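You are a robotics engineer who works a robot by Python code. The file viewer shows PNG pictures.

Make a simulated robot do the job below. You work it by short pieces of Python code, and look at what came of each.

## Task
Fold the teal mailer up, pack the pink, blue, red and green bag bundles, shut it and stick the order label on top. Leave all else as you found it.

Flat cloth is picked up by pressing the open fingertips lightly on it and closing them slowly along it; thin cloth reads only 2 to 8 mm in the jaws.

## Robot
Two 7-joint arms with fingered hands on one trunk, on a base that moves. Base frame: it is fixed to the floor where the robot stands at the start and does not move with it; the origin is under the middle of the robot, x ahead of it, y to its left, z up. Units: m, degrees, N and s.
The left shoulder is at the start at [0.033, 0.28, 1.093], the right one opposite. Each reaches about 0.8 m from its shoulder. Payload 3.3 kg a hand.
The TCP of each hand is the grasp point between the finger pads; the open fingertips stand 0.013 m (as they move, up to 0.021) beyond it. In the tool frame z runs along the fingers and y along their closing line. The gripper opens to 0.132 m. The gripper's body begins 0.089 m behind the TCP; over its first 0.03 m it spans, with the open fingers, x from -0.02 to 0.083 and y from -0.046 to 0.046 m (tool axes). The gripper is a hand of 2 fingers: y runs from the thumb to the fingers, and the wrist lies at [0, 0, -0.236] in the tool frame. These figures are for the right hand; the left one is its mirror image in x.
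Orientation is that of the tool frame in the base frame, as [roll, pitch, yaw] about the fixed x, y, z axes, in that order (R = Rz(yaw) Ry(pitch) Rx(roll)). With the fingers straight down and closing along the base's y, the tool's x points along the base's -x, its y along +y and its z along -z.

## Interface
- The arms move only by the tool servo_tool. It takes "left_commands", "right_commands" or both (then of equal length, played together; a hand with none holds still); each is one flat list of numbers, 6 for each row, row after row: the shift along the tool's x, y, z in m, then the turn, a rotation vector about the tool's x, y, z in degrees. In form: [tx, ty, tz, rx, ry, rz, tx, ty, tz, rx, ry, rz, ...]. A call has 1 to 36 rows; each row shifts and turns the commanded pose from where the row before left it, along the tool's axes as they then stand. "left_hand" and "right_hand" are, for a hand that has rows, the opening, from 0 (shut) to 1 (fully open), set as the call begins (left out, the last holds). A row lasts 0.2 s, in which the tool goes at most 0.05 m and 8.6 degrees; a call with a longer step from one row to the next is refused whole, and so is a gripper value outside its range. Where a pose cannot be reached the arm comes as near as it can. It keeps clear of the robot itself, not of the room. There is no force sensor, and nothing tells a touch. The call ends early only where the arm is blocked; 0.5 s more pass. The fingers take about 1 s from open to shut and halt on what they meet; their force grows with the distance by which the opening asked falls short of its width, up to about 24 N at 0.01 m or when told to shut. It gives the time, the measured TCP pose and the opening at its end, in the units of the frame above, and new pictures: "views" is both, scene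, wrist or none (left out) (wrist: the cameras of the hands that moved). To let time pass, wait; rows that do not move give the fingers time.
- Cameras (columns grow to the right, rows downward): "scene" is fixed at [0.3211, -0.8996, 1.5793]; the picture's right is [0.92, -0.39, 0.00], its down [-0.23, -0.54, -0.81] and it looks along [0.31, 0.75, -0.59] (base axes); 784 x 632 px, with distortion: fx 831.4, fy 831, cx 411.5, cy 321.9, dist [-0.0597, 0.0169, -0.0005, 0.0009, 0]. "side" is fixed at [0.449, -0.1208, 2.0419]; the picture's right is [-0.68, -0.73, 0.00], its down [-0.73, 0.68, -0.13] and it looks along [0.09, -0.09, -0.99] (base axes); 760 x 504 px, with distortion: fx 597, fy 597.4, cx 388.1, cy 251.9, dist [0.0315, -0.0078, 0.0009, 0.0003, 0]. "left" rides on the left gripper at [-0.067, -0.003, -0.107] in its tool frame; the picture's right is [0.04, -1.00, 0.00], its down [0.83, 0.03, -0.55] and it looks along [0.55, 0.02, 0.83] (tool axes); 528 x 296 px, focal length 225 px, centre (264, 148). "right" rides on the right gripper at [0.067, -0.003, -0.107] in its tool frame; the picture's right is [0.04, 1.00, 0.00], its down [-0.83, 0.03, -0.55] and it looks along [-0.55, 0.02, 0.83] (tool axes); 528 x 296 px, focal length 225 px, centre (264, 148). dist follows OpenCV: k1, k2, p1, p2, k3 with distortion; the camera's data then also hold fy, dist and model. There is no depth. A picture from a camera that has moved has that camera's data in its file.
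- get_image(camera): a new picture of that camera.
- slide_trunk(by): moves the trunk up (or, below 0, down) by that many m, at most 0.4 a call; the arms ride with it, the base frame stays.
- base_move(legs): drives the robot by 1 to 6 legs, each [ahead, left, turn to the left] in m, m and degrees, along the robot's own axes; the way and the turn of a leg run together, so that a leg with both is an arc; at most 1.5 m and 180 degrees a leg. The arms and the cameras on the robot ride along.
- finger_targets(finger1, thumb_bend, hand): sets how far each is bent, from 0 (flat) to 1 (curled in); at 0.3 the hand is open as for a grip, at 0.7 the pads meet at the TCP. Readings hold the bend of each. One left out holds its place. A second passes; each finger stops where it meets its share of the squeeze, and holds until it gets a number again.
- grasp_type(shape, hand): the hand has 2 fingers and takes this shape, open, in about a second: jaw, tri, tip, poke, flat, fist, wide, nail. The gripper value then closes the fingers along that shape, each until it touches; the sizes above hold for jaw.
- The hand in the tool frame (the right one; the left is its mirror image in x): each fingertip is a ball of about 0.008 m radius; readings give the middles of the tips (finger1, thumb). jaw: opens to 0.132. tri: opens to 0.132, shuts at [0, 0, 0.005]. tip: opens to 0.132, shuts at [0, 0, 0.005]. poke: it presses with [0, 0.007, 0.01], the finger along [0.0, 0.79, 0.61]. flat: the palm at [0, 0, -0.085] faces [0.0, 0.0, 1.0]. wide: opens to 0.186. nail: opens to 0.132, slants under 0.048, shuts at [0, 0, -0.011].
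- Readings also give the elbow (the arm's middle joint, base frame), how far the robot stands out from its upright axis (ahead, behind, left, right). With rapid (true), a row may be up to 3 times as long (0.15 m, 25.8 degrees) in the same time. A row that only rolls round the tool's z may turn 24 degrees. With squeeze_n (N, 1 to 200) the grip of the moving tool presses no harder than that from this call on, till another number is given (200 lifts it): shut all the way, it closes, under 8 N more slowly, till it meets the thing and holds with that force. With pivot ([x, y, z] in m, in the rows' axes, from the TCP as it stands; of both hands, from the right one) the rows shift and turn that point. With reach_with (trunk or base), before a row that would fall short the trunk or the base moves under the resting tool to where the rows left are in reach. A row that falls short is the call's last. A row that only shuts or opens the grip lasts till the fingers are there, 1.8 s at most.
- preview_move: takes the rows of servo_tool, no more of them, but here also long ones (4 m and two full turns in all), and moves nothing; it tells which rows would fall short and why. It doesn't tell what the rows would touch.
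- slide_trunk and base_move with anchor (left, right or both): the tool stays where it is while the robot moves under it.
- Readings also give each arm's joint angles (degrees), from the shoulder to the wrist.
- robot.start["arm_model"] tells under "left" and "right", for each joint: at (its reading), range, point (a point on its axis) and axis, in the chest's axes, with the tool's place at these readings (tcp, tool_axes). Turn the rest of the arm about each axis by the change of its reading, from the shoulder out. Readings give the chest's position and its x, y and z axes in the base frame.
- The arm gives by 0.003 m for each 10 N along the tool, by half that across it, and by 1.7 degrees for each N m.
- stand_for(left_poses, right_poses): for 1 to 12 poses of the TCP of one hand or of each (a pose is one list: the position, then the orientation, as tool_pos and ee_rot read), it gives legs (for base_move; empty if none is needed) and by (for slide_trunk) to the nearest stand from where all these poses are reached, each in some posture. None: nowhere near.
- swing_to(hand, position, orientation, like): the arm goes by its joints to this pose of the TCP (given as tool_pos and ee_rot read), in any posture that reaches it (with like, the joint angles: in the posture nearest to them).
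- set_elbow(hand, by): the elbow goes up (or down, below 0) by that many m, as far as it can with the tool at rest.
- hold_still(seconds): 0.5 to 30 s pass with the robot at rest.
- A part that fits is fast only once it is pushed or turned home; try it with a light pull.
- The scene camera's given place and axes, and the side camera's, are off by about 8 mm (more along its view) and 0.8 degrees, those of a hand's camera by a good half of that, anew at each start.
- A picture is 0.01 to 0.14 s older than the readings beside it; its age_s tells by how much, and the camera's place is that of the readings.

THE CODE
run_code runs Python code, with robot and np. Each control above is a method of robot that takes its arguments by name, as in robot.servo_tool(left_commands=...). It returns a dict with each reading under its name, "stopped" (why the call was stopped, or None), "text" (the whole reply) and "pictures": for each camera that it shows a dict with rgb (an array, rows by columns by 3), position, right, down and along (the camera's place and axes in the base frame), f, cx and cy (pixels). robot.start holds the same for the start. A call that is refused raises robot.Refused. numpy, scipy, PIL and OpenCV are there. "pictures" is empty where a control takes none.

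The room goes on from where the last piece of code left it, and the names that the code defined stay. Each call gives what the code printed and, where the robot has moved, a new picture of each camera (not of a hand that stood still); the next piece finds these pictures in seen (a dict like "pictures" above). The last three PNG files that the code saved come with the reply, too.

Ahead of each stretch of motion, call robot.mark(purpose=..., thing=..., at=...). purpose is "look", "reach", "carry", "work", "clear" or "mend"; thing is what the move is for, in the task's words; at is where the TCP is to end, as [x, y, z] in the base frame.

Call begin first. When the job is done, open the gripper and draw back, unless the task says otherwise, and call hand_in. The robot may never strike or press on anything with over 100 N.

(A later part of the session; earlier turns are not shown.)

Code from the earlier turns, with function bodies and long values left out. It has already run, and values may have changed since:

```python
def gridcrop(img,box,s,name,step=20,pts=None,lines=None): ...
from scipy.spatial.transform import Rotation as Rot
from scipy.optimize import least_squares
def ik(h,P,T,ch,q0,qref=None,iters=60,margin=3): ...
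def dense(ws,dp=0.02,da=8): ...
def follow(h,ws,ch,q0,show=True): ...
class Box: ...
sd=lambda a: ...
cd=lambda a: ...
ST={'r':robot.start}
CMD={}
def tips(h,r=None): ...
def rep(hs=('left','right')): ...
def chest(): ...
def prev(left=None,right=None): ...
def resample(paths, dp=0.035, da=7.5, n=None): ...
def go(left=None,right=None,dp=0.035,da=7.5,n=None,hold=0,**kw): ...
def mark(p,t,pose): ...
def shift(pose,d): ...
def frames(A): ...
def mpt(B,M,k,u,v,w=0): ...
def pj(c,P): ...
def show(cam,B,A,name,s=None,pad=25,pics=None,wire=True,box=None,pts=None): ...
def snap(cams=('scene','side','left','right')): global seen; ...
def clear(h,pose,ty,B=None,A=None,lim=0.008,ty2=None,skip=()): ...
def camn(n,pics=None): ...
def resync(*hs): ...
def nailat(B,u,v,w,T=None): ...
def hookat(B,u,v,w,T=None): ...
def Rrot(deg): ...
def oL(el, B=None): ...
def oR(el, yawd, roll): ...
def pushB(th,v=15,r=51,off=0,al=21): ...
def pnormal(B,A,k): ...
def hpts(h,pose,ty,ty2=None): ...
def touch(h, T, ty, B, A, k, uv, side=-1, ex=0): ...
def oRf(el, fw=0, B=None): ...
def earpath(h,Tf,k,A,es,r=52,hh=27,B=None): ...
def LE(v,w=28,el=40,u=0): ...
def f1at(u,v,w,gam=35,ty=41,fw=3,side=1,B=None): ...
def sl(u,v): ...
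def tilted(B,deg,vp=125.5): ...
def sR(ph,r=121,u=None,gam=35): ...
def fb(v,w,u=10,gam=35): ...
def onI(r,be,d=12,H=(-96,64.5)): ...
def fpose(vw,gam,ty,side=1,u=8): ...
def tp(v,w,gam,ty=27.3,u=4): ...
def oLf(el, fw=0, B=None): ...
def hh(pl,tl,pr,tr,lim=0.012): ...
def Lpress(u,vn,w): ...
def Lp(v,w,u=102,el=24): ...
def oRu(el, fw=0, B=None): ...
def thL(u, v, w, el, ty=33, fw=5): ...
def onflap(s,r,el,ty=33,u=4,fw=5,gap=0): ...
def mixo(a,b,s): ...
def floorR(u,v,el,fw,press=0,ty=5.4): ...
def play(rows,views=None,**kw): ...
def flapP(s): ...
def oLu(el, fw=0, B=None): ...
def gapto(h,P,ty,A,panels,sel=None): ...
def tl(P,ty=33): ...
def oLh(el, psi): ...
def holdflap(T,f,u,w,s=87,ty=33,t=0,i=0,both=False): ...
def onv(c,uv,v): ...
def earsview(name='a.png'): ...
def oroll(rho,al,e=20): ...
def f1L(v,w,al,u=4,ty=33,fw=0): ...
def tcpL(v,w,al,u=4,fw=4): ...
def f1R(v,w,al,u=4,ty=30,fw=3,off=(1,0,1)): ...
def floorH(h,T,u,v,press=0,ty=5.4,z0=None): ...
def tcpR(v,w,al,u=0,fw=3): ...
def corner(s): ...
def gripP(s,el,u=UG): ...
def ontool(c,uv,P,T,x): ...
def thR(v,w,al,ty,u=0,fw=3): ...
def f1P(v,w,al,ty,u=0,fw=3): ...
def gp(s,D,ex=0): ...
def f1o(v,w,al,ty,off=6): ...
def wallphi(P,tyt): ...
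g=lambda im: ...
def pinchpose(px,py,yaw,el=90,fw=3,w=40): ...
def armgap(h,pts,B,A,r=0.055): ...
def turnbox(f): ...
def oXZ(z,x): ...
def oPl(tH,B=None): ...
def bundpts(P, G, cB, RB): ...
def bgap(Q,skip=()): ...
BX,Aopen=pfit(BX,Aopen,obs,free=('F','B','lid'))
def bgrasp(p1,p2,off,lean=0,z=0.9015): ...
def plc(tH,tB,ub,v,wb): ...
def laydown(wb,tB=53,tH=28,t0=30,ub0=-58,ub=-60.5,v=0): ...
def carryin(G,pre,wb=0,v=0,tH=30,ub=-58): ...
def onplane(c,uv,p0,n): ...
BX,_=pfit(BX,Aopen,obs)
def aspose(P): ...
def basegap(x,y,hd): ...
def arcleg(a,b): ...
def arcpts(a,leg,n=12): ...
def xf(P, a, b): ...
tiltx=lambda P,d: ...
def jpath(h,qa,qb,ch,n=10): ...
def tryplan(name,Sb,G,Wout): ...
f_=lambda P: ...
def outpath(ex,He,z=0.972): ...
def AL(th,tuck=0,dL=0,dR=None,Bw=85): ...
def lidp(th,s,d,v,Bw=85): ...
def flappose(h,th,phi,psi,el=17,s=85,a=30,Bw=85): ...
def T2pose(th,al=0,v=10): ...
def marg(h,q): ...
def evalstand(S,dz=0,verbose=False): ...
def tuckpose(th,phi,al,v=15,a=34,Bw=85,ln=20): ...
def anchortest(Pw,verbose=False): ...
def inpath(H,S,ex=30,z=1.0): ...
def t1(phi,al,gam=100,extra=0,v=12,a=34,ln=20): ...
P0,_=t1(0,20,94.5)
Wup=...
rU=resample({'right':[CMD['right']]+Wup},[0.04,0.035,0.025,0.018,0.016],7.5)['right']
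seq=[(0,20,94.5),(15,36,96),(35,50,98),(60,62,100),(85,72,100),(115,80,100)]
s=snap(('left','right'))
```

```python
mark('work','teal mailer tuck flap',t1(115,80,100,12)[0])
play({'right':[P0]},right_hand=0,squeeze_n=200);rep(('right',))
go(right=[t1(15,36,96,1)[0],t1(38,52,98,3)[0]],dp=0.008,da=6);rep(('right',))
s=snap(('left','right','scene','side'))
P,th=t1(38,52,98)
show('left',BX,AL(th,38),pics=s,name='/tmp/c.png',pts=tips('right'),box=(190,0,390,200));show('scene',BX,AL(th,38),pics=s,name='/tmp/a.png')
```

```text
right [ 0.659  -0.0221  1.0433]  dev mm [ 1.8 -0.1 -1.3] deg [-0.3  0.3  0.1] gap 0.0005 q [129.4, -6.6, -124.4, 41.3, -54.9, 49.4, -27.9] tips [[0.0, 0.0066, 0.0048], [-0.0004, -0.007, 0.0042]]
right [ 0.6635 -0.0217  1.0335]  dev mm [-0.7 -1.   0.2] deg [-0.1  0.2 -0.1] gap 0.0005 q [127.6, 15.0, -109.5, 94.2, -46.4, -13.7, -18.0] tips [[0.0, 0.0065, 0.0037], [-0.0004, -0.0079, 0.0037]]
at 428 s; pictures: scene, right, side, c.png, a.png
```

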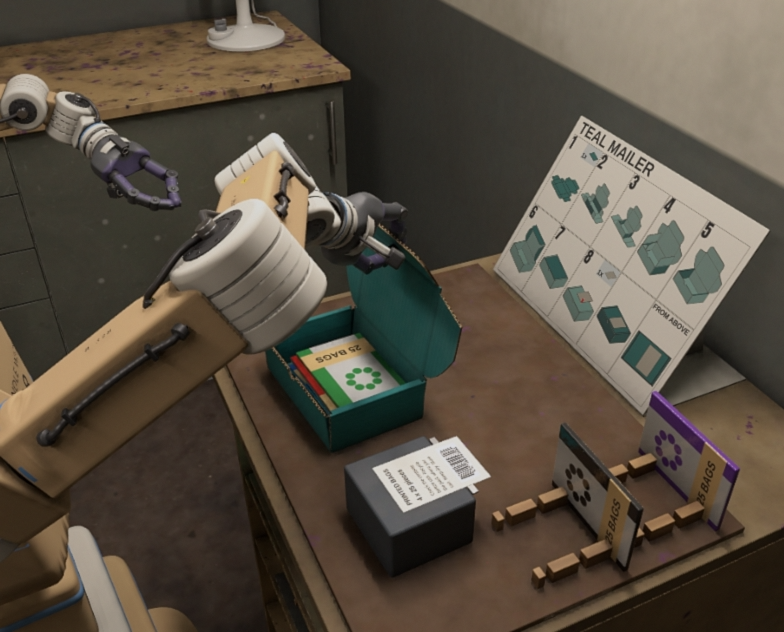

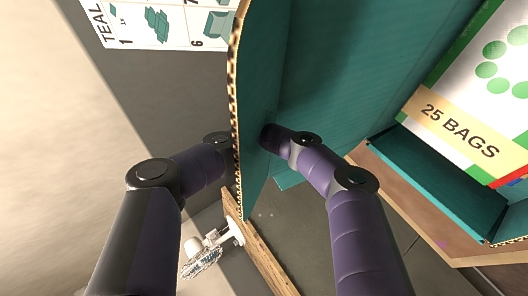

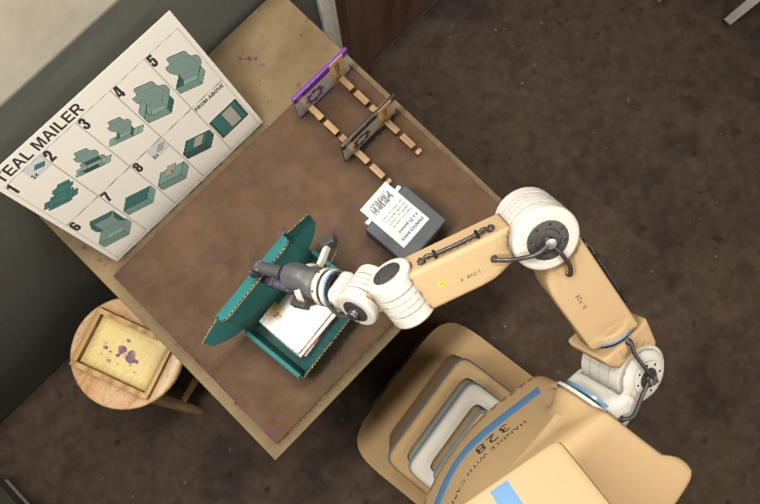

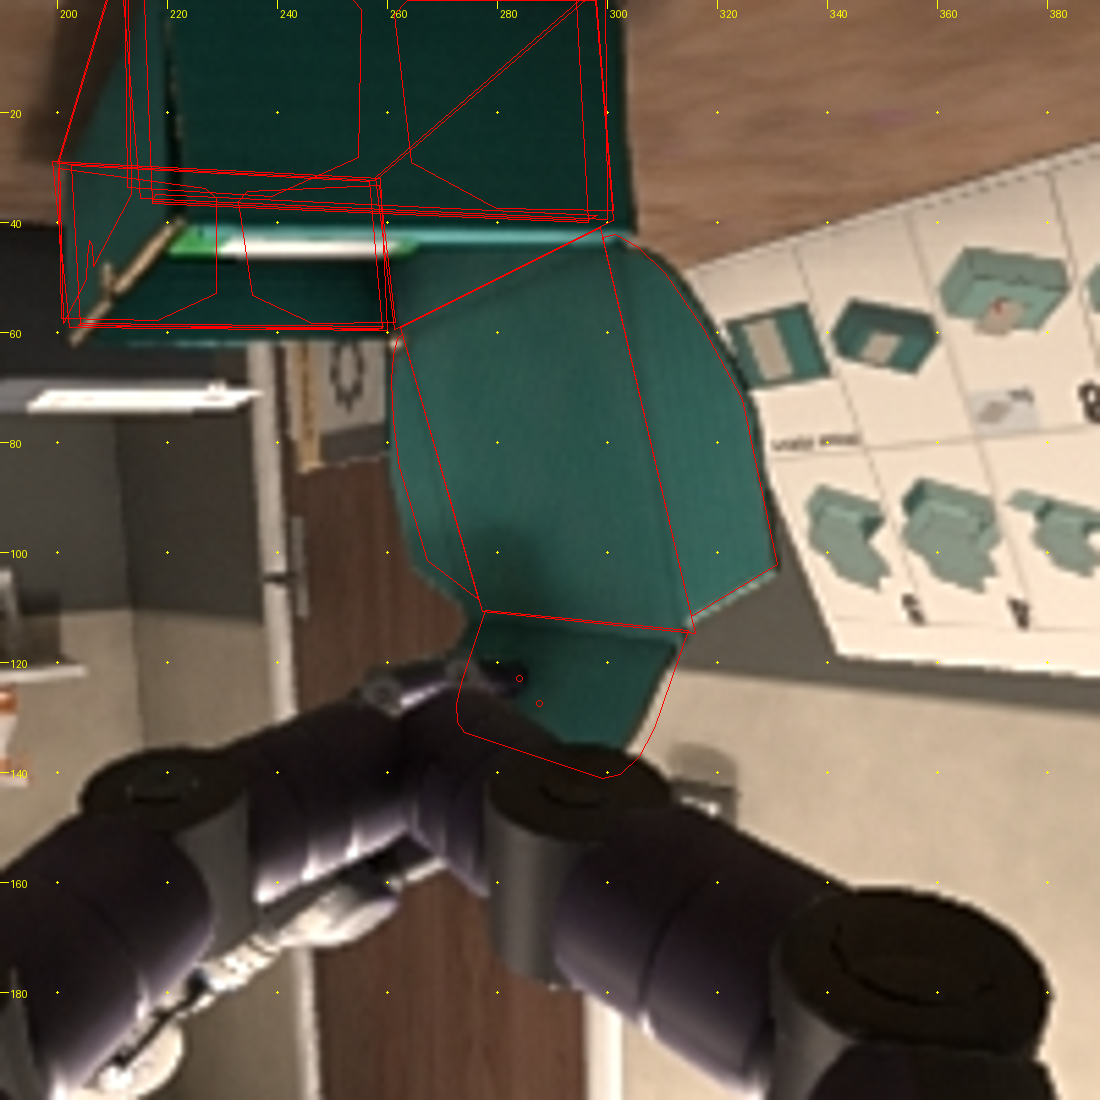

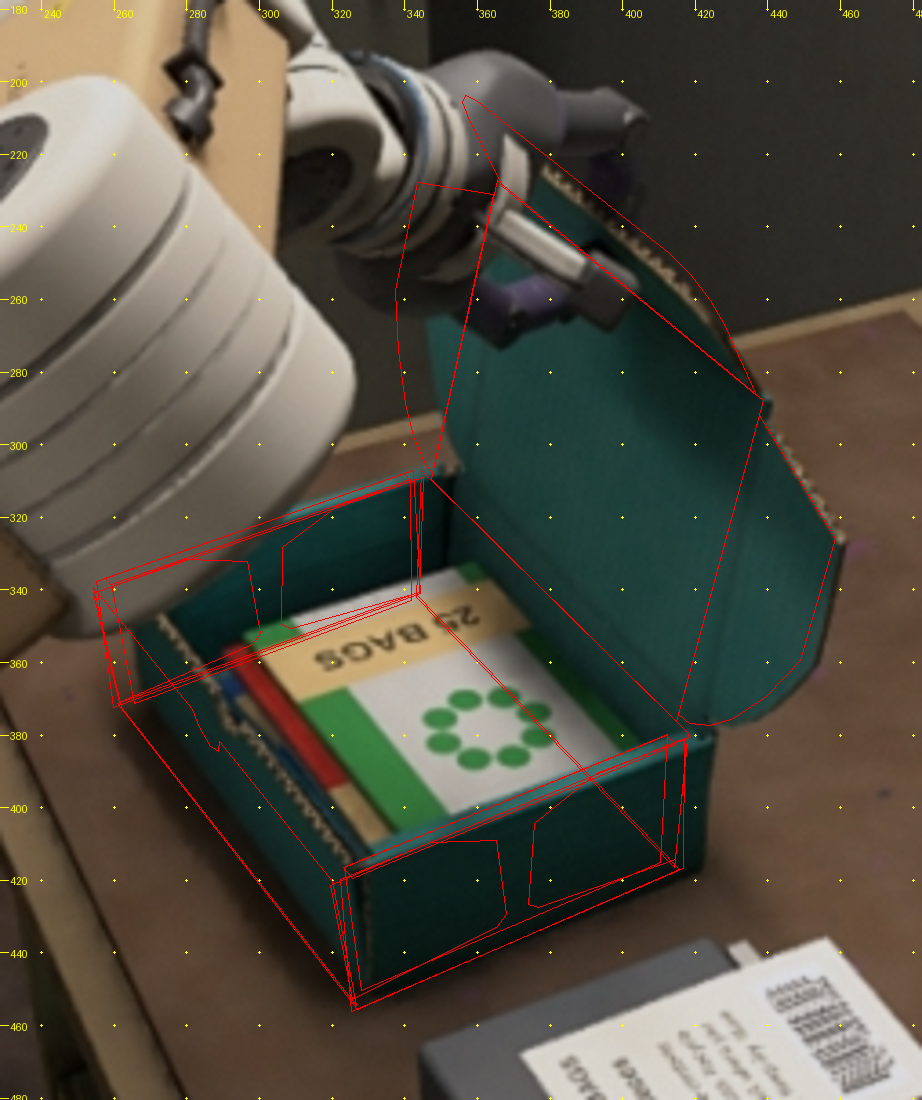

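```python
gridcrop(g(s['scene']['rgb']),(250,260,470,470),5.5,'/tmp/a.png',step=10)
gridcrop(g(s['side']['rgb']),(195,205,385,395),6,'/tmp/b.png',step=10)
gridcrop(g(s['left']['rgb']),(190,0,340,150),7.5,'/tmp/c.png',step=10)
```

```text
at 428 s; pictures: a.png, b.png, c.png
```

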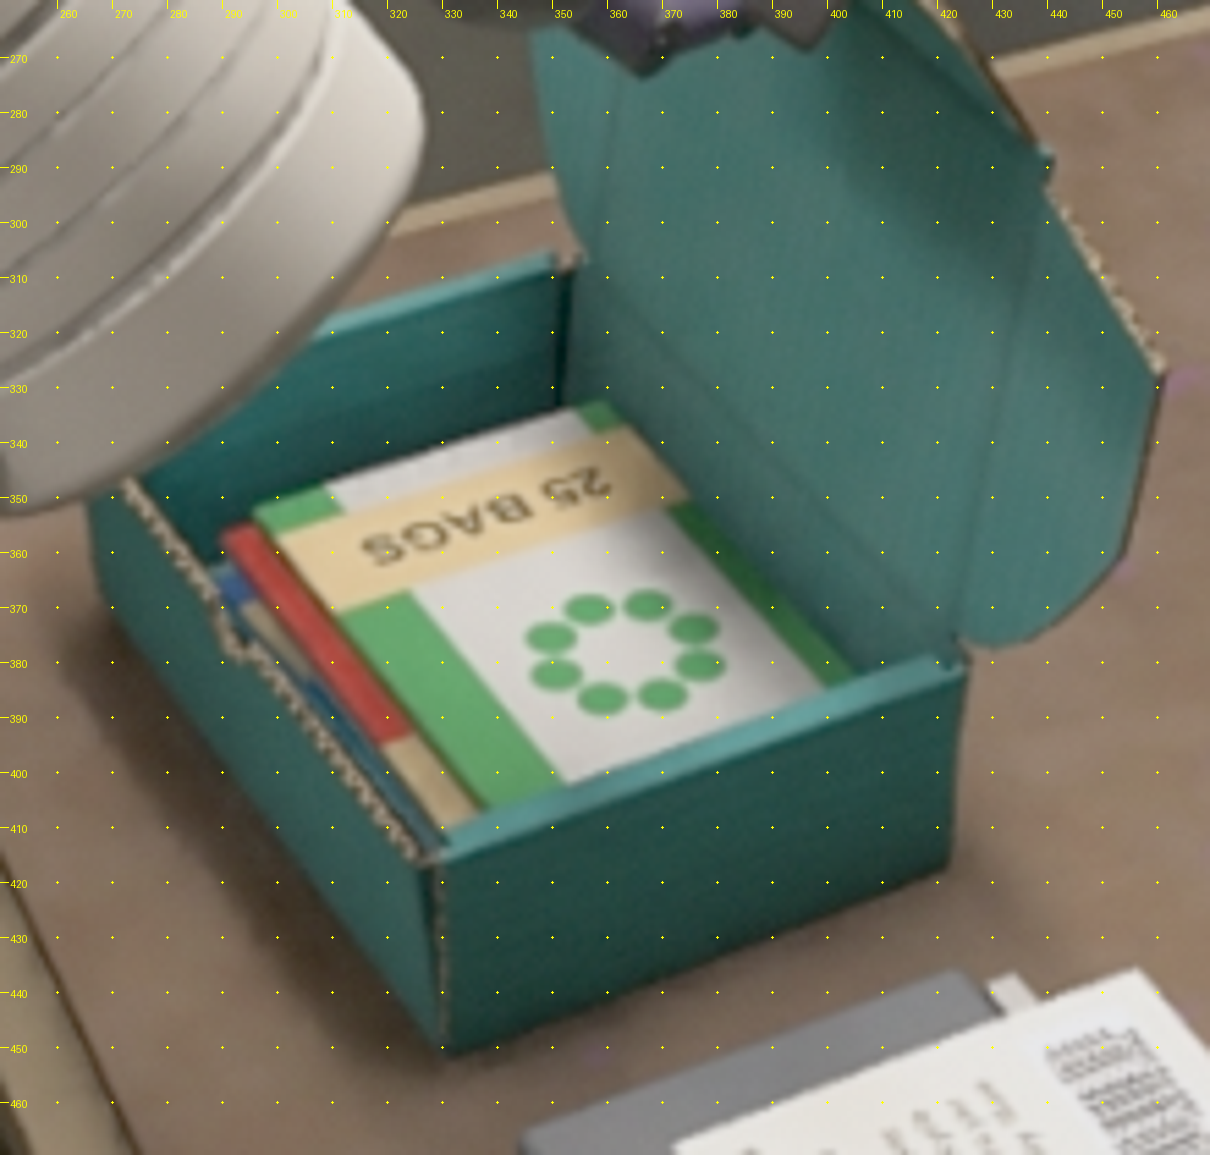

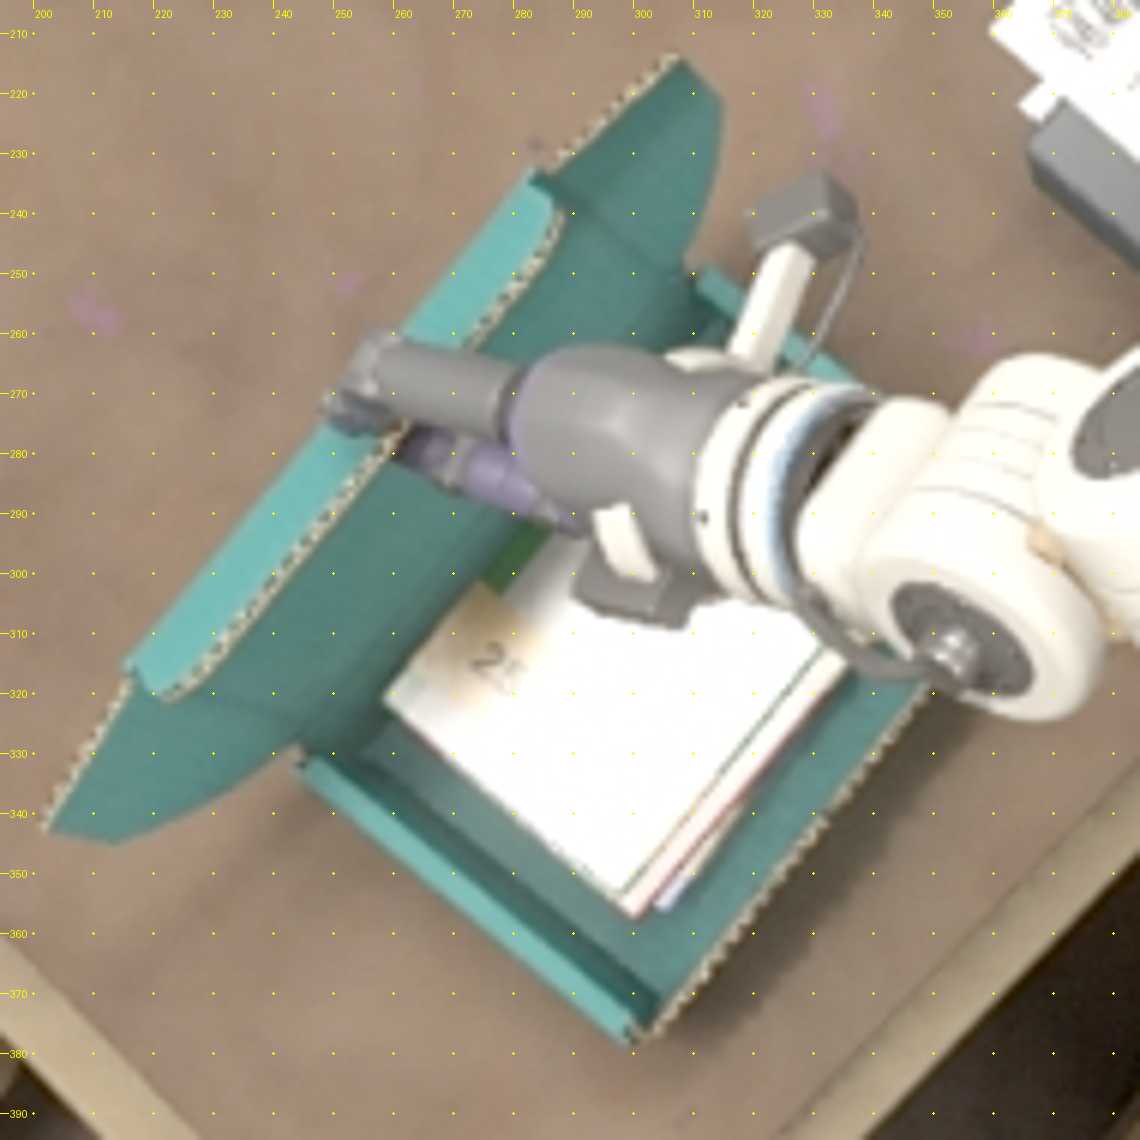

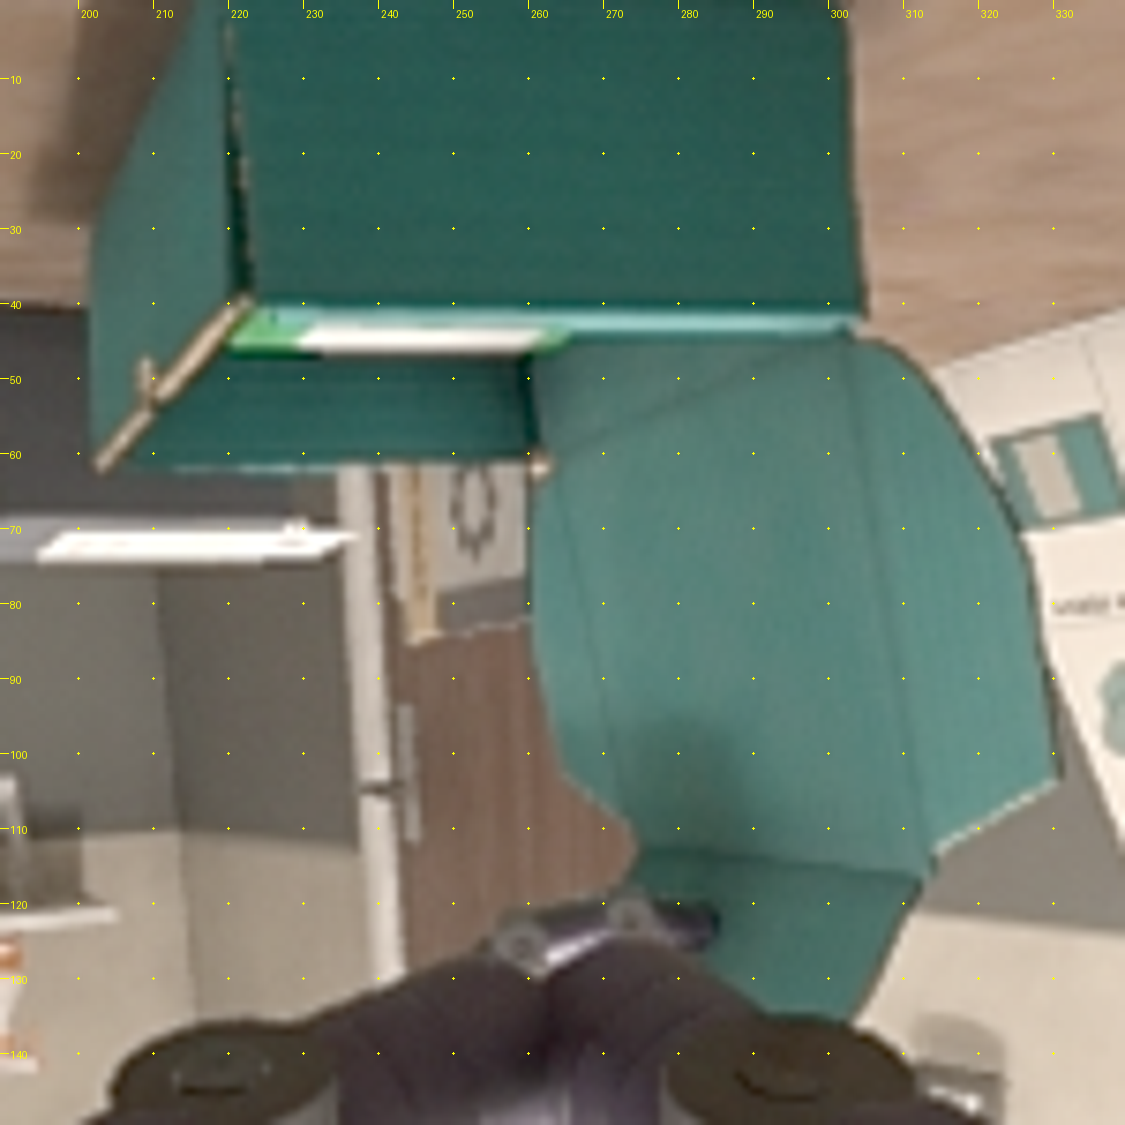

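```python
def tbox(x,y,yaw,tilt,z=None):
    B=Box(x,y,yaw,BX.c[2] if z is None else z)
    if tilt:
        piv=B.p(-69,0,-1.5);Rt=Rot.from_rotvec(-B.d(0,1,0)*np.radians(tilt)).as_matrix()
        B.c=piv+Rt@(B.c-piv);B.R=Rt@B.R
    return B
def pfit2(B,A,obs,free=(),tilt=True,prior=0.02,pics=None):
    x0=np.array([B.c[0]*1000,B.c[1]*1000,B.yaw,0]+[A[k] for k in free],float);cams={c:camn(c,pics) for c in set(o[0] for o in obs)}
    def un(x):
        Aa=dict(A);Aa.update({k:float(v) for k,v in zip(free,x[4:])});return tbox(x[0]/1000,x[1]/1000,x[2],x[3] if tilt else 0),Aa
    def f(x):
        Bb,Aa=un(x);M=frames(Aa)
        return np.r_[np.concatenate([pj(cams[c],mpt(Bb,M,k,u,v)[None])[0]-uv for c,k,u,v,uv in obs]),(x-x0)*prior]
    r=least_squares(f,x0);Bb,Aa=un(r.x)
    print('box',(r.x[:2]/1000).round(4),'yaw',round(r.x[2],2),'tilt',round(r.x[3],1),{k:round(Aa[k],1) for k in free},'res',r.fun[:2*len(obs)].round(1));return Bb,Aa,r.x
obs=[('scene','sL',69,167,(330,415.5)),('scene','sL',-69,167,(425,381.5)),('scene','base',69,103.5,(331,451.5)),('scene','base',-69,103.5,(421.5,417)),
 ('scene','dL',-242,146.5,(460.5,326.5)),('scene','lid',-267,92.5,(440.5,289)),('scene','dL',-193,146.5,(454,361)),
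 ('side','dL',-242,146.5,(307,214)),('side','dR',-242,-146.5,(202,343)),('side','lid',-267,-92.5,(215.5,315.5)),('side','lid',-267,92.5,(283.5,234)),('side','F',132,-100.5,(301.5,377.5)),('side','sR',-69,-167,(243.5,332.5)),
 ('side','tuck',-325.5,-66,(228,316)),('side','tuck',-325.5,66,(284.5,248)),
 ('left','F',132,100.5,(202.8,62)),('left','F',132,-100.5,(222,39.5)),('left','dR',-242,-146.5,(330.5,103.5)),('left','lid',-267,-92.5,(313.5,116)),('left','sR',-69,-167,(305,41.5))]
B1,A1,x1=pfit2(BX,AL(105,38),obs,free=('lid','tuck'),pics=s)
print([B1.loc(t).round(1) for t in tips('right')])
```

```text
box [ 0.5787 -0.0248] yaw -170.93 tilt 2.1 {'lid': -3.9, 'tuck': 38.0} res [ 0.3 -1.4 -2.1 -0.9  0.8 -0.  -0.1  0.1  0.2  0.2 -0.2 -0.7 -0.9 -1.2  1.5 -0.7  0.9  0.1  1.3  1.1  1.7 -1.2  0.9 -0.2  1.5 -0.8  2.8 -2.9 -2.4  2.   2.5
 -1.2  0.3 -0.2  1.5 -0.6  2.4 -0.6 -0.5 -1.3]
[array([-74.9,   9.1, 216.5]), array([-83.2,   8.5, 228.2])]
at 428 s; pictures: none, as the robot has not moved
```

```python
def stat(phi,al,gam,kr,a=34):
    c=np.sqrt(134**2+a*a+2*134*a*cd(phi));th=gam+np.degrees(np.arcsin(a*sd(phi)/c))
    H=lidp(th,0,0,0)[[0,2]]/1000;K=lidp(th,134,0,0)[[0,2]]/1000;P=lidp(th,134+a*cd(phi),a*sd(phi),0)[[0,2]]/1000;E=np.array([-0.069,-0.0015])
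    dl=al-(phi-th+90);C=0.17*np.clip(dl/25,-1.2,1.2);Mt=min(0.0065*phi,0.39);Ml=-kr*(th-94.5) if th>94.5 else 0.0075*(94.5-th)
    mom=lambda O:np.array([(P-O)[1],-(P-O)[0]])   # forward (toward the robot) moment per (Fu,Fw)
    F=np.linalg.solve(np.array([mom(K),mom(H)]),np.array([Mt-C,Ml-C]));return round(th),round(dl),F.round(1),round(mom(E)@F+C,3)
for kr in (0.002,0.0075):
  print('kr',kr)
  for phi,al in ((38,52),(50,52),(60,52),(75,56),(90,66),(105,74),(115,80)):
    print(phi,al,[stat(phi,al,gm,kr) for gm in (94,100,106)])
```

```text
kr 0.002
38 52 [(101, 25, array([-0.7, -6.3]), np.float64(-0.095)), (107, 31, array([-0.5, -5.1]), np.float64(-0.089)), (113, 37, array([-0.1, -5.2]), np.float64(-0.07))]
50 52 [(103, 15, array([ -0. , -10.9]), np.float64(-0.08)), (109, 21, array([ 0.5, -9.5]), np.float64(-0.048)), (115, 27, array([ 0.8, -8. ]), np.float64(-0.035))]
60 52 [(105, 7, array([  0.5, -13.7]), np.float64(-0.065)), (111, 13, array([  1.4, -12.4]), np.float64(-0.013)), (117, 19, array([  2., -11.]), np.float64(0.021))]
75 56 [(107, -2, array([  0.9, -13.5]), np.float64(-0.044)), (113, 4, array([  1.7, -12.2]), np.float64(0.005)), (119, 10, array([  2.3, -10.9]), np.float64(0.039))]
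90 66 [(108, -6, array([  1., -13.]), np.float64(-0.036)), (114, 0, array([  1.8, -11.7]), np.float64(0.009)), (120, 6, array([  2.3, -10.5]), np.float64(0.038))]
105 74 [(109, -12, array([  1.4, -13.9]), np.float64(-0.016)), (115, -6, array([  2.2, -12.5]), np.float64(0.033)), (121, 0, array([  2.8, -11.2]), np.float64(0.066))]
115 80 [(108, -17, array([  1.7, -15.1]), np.float64(0.0)), (114, -11, array([  2.7, -13.6]), np.float64(0.056)), (120, -5, array([  3.3, -12.1]), np.float64(0.093))]
kr 0.0075
38 52 [(101, 25, array([-0.9, -6.7]), np.float64(-0.149)), (107, 31, array([-0.9, -5.9]), np.float64(-0.184)), (113, 37, array([-0.4, -6.4]), np.float64(-0.202))]
50 52 [(103, 15, array([ -0.3, -11.3]), np.float64(-0.15)), (109, 21, array([  0.1, -10.1]), np.float64(-0.161)), (115, 27, array([ 0.3, -9.1]), np.float64(-0.187))]
60 52 [(105, 7, array([  0.2, -14.1]), np.float64(-0.147)), (111, 13, array([  0.9, -13. ]), np.float64(-0.139)), (117, 19, array([  1.4, -11.9]), np.float64(-0.145))]
75 56 [(107, -2, array([  0.4, -13.7]), np.float64(-0.143)), (113, 4, array([  1.1, -12.7]), np.float64(-0.139)), (119, 10, array([  1.6, -11.7]), np.float64(-0.148))]
90 66 [(108, -6, array([  0.5, -13.1]), np.float64(-0.147)), (114, 0, array([  1. , -12.1]), np.float64(-0.149)), (120, 6, array([  1.4, -11. ]), np.float64(-0.165))]
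105 74 [(109, -12, array([  0.8, -13.9]), np.float64(-0.133)), (115, -6, array([  1.4, -12.7]), np.float64(-0.133)), (121, 0, array([  1.7, -11.5]), np.float64(-0.149))]
115 80 [(108, -17, array([  1.1, -15. ]), np.float64(-0.116)), (114, -11, array([  1.8, -13.6]), np.float64(-0.112)), (120, -5, array([  2.1, -12.2]), np.float64(-0.125))]
at 428 s; pictures: none, as the robot has not moved
```

```python
BX=Box(x1[0]/1000,x1[1]/1000,x1[2],BX.c[2])
kw=dict(v=9,a=32)
print(BX.loc(CMD['right'][0]),BX.loc(t1(48,52,97,4,**kw)[0][0]),BX.loc(t1(66,54,103,6,**kw)[0][0]))
go(right=[t1(48,52,97,4,**kw)[0],t1(66,54,103,6,**kw)[0]],dp=0.009,da=6);rep(('right',))
s=snap(('left','right','scene','side'))
P,th=t1(66,54,103,**kw)
show('left',BX,AL(th,66),pics=s,name='/tmp/c.png',pts=tips('right'),box=(190,0,390,200));show('scene',BX,AL(th,66),pics=s,name='/tmp/a.png')
```

```text
[-85.0514   9.4    223.2102] [-89.9187  10.5391 217.6888] [-103.526    10.5391  205.6979]
right [ 0.6839 -0.018   1.0205]  dev mm [1.3 0.9 4.7] deg [ 0.5 -0.3  0.1] gap 0.0003 q [124.2, 14.4, -111.3, 91.9, -42.5, -18.2, -20.9] tips [[-0.0005, 0.0045, 0.0033], [-0.0004, -0.0079, 0.0037]]
at 429 s; pictures: scene, right, side, c.png, a.png
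```

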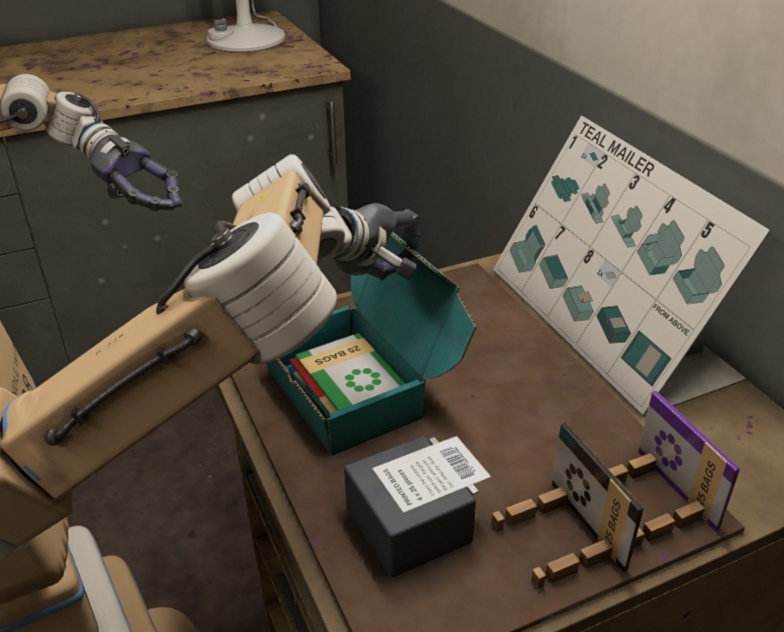

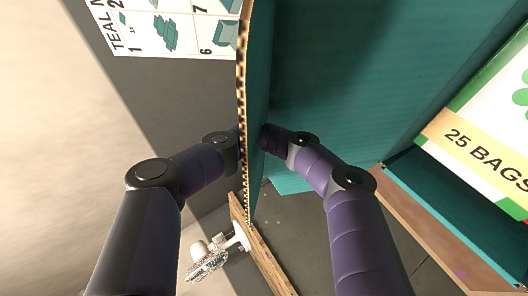

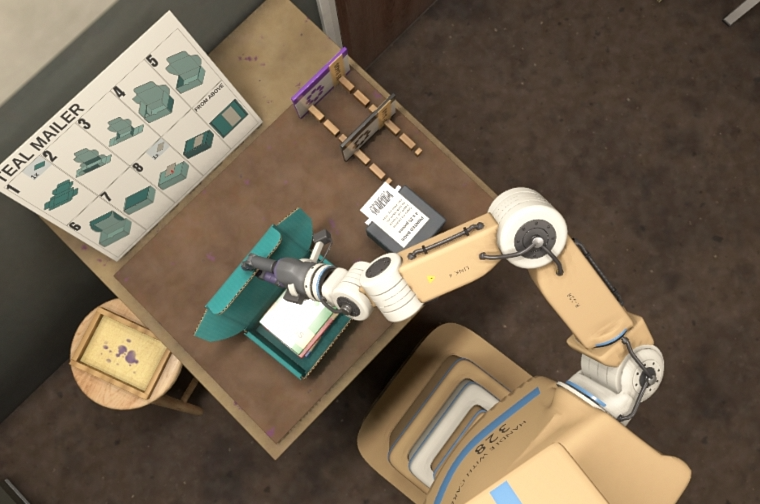

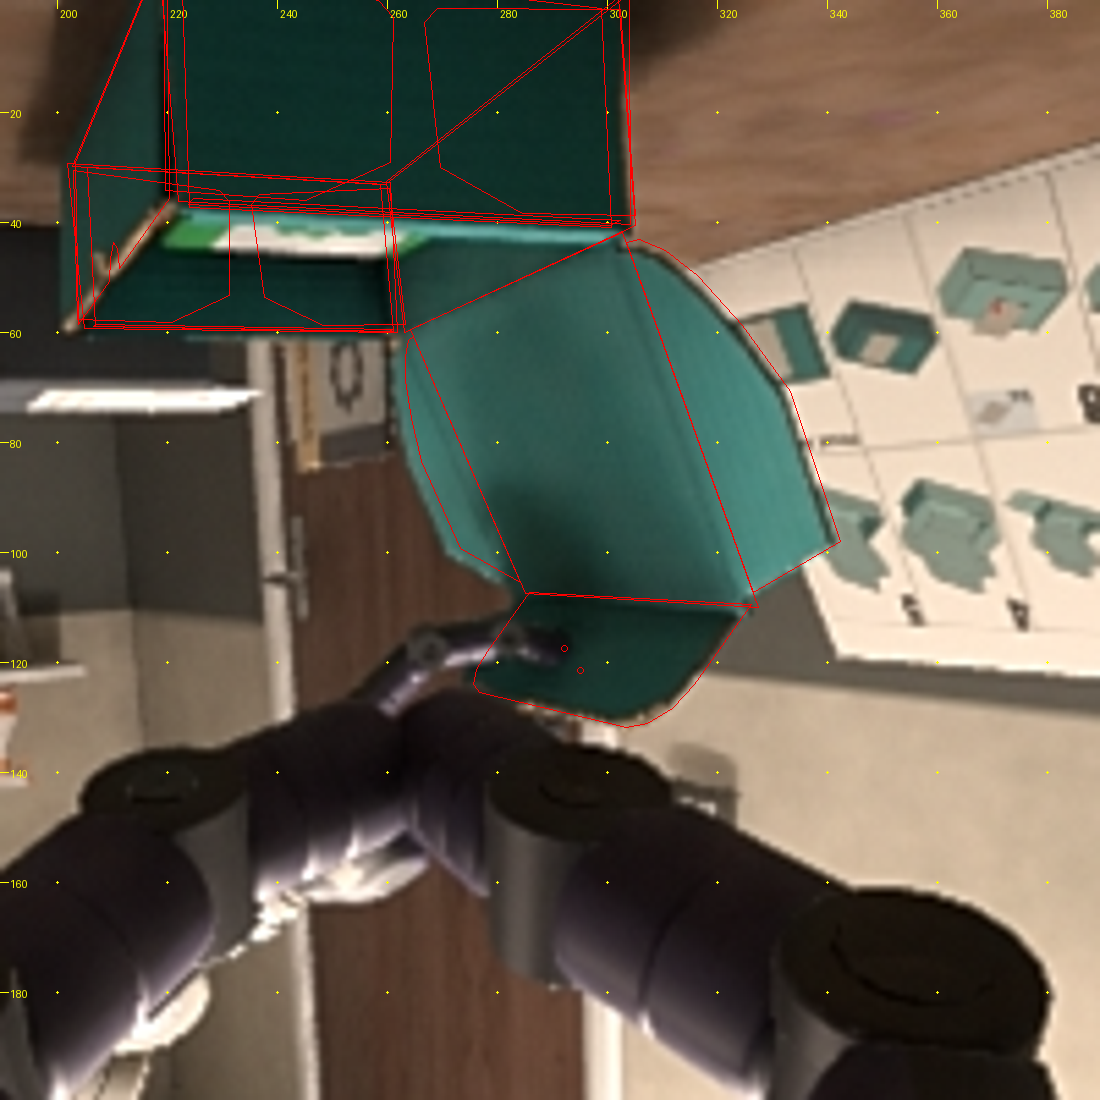

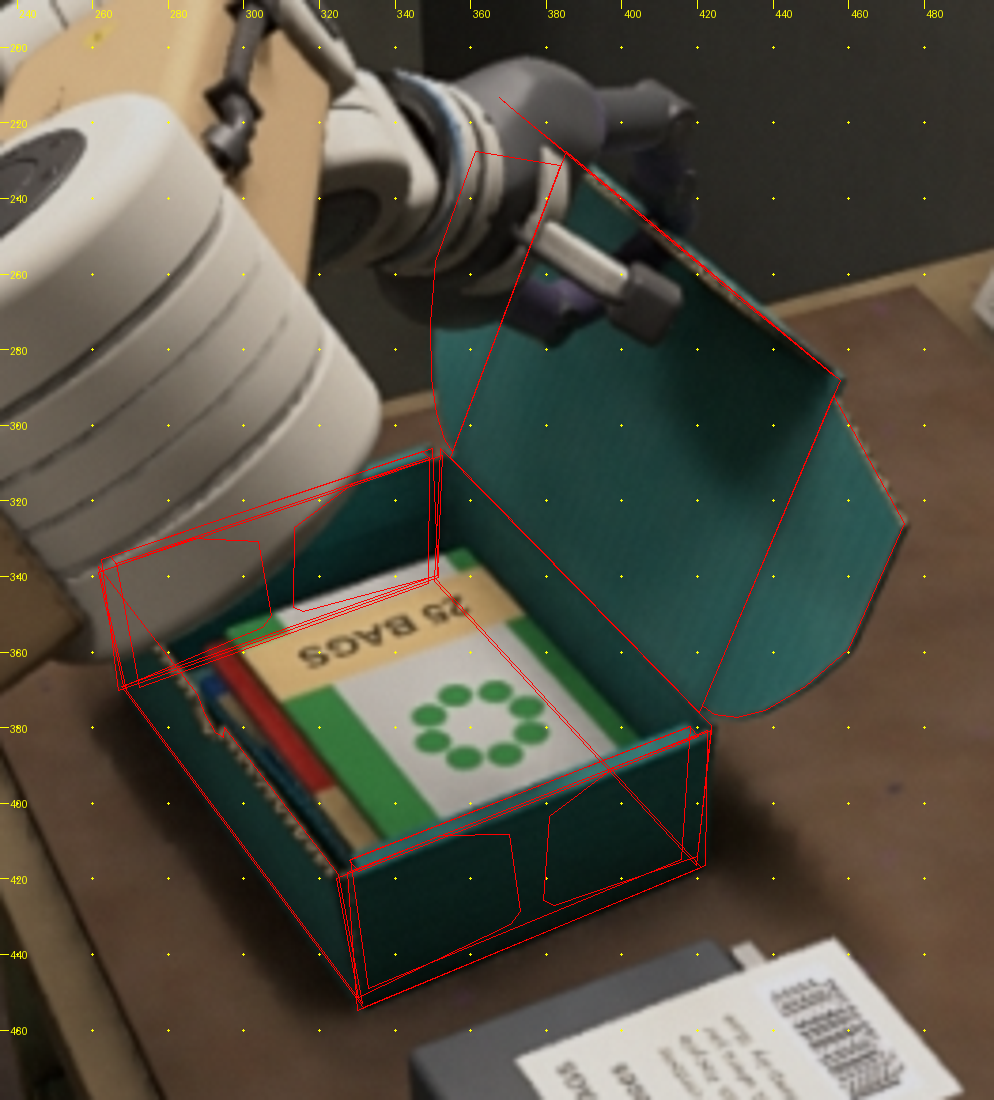

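```python
W=[t1(90,64,102.5,6,**kw)[0],t1(116,78,101,8,**kw)[0]]
rows=resample({'right':[CMD['right']]+W},0.009,6)
t=prev(right=rows['right'])
if 'every row' in t['text']:
    play(rows);rep(('right',))
    s=snap(('left','right','scene','side'))
    P,th=t1(116,78,101,**kw)
    show('left',BX,AL(th,116),pics=s,name='/tmp/c.png',pts=tips('right'),box=(190,0,390,200));show('scene',BX,AL(th,116),pics=s,name='/tmp/a.png')
```

```text
every row is in reach
right fingertips at the last pose, as now bent (base frame): [[0.675, -0.019, 0.98], [0.677, -0.018, 0.993]]
right [ 0.6729 -0.0209  0.9916]  dev mm [ 1.2 -0.2  4.4] deg [ 0.3 -0.4 -0.3] gap 0.0002 q [118.0, 13.6, -126.1, 107.3, -16.3, -58.8, -33.8] tips [[-0.0002, 0.0064, 0.0052], [-0.0004, -0.0073, 0.0036]]
at 430 s; pictures: scene, right, side, c.png, a.png
```

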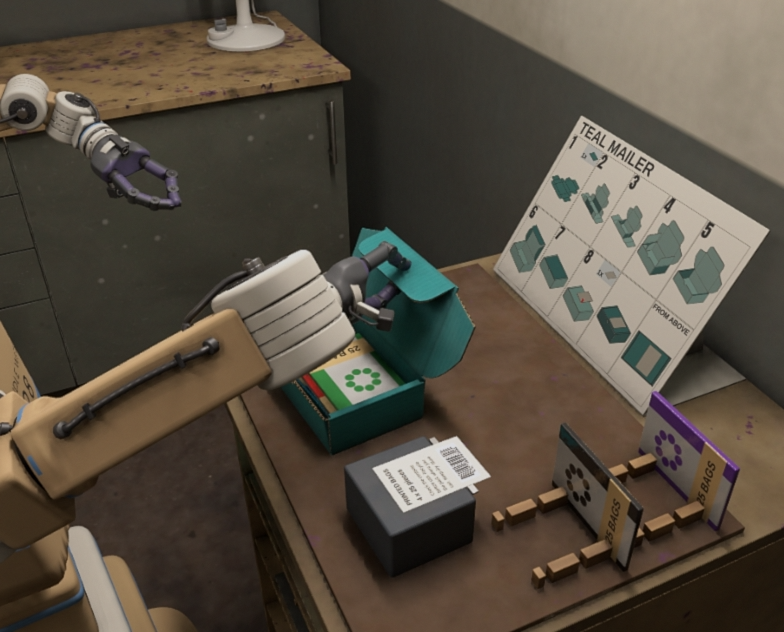

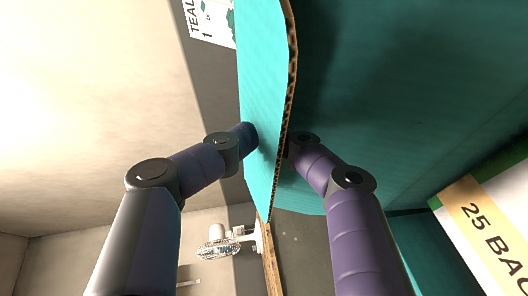

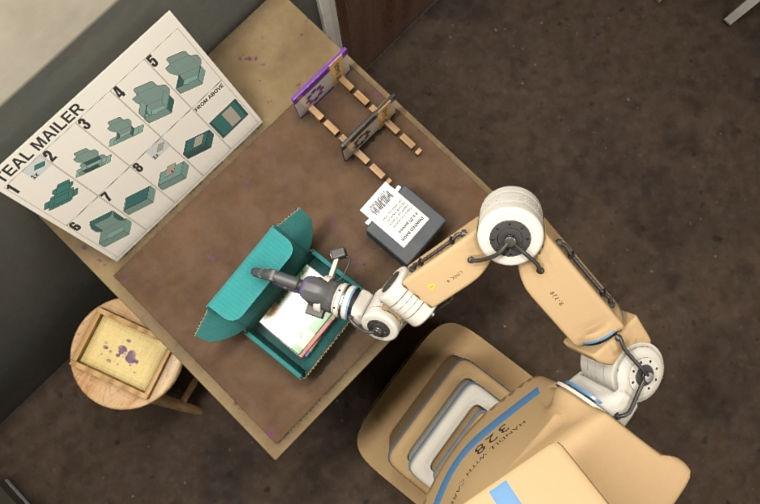

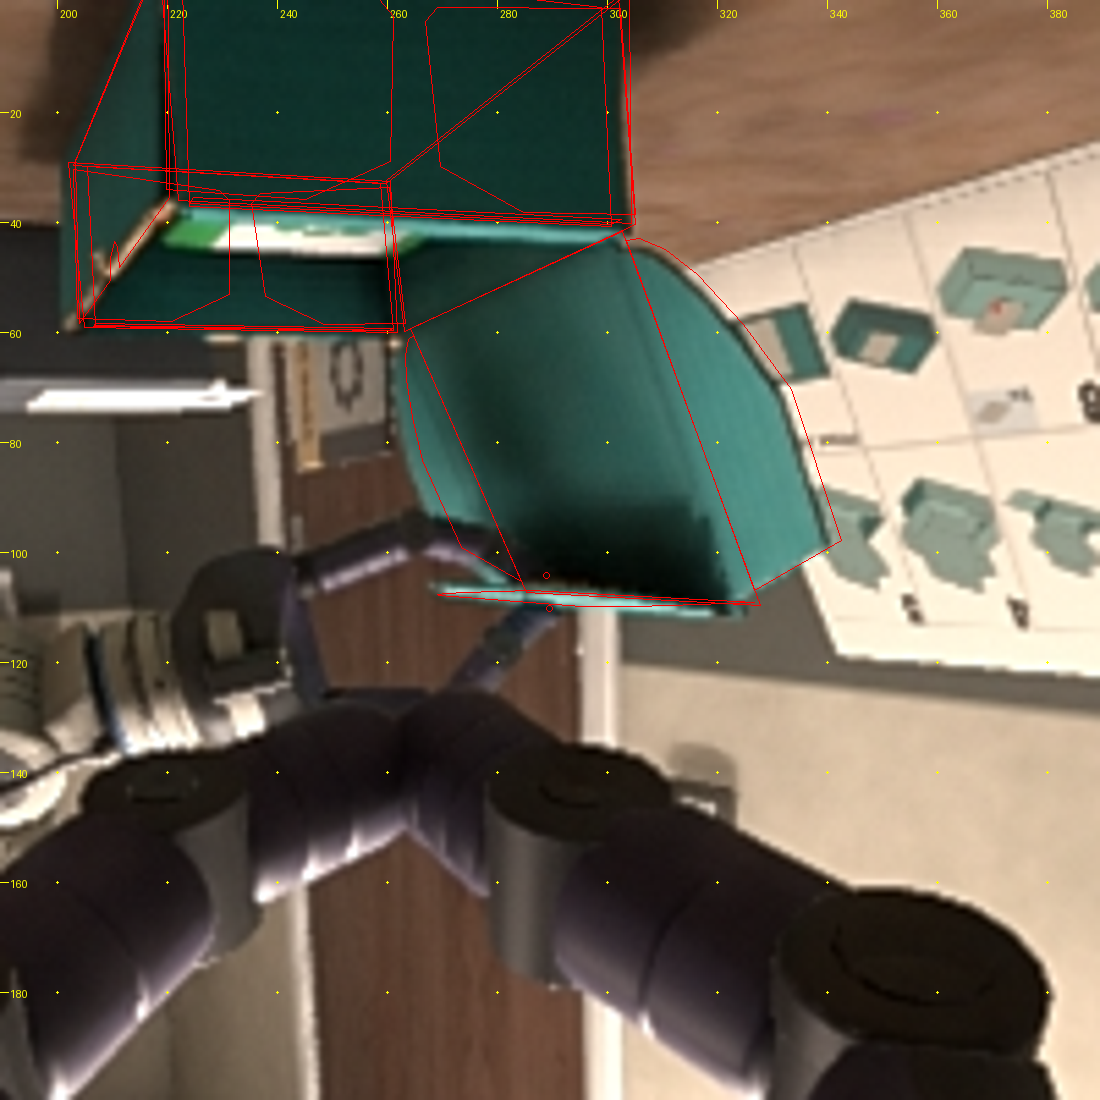

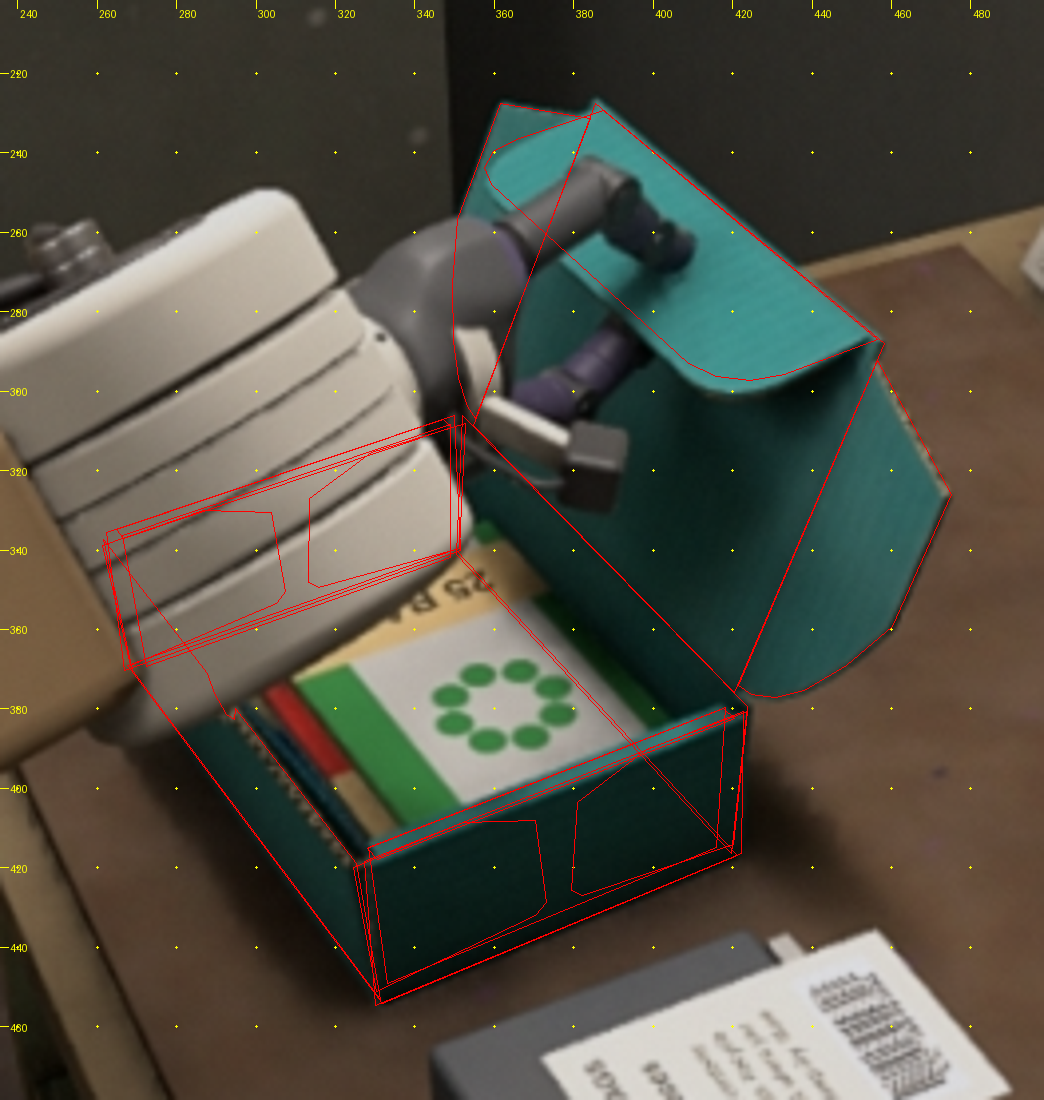

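```python
W=[t1(88,64,101,3,**kw)[0],t1(68,54,96,0,**kw)[0],t1(60,54,88,0,**kw)[0]]
rows=resample({'right':[CMD['right']]+W},0.014,7)
play(rows);rep(('right',))
Pe=CMD['right'];Pw=shift(Pe,-Pe[1][:,2]*0.04)
mark('clear','teal mailer tuck flap',Pw)
play({'right':[Pe,shift(Pe,-Pe[1][:,2]*0.004),shift(Pe,-Pe[1][:,2]*0.018),Pw]},right_hand=0.2);rep(('right',))
s=snap(('left','right','scene','side'))
P,th=t1(60,54,88,**kw);print(th)
show('left',BX,AL(th,60),pics=s,name='/tmp/c.png',pts=tips('right'),box=(190,0,390,200));show('scene',BX,AL(th,60),pics=s,name='/tmp/a.png');show('side',BX,AL(th,60),pics=s,name='/tmp/b.png')
```

```text
right [ 0.6449 -0.0247  1.0263]  dev mm [-0.5  0.2 -1.7] deg [-0.2 -0.   0.1] gap 0.0002 q [126.5, 16.2, -106.4, 101.4, -50.6, -21.0, -14.1] tips [[-0.0002, 0.0064, 0.0052], [0.0003, -0.0072, 0.0033]]
right [ 0.618  -0.0431  1.047 ]  dev mm [ 0.5  0.1 -3.1] deg [-0.3 -0.1  0.1] gap 0.0257 q [130.7, 19.8, -103.8, 109.1, -55.4, -20.0, -8.9] tips [[0.0001, 0.0211, 0.0055], [-0.0001, -0.0219, 0.0046]]
98.46748317592652
at 434 s; pictures: scene, right, side, c.png, a.png, b.png
```

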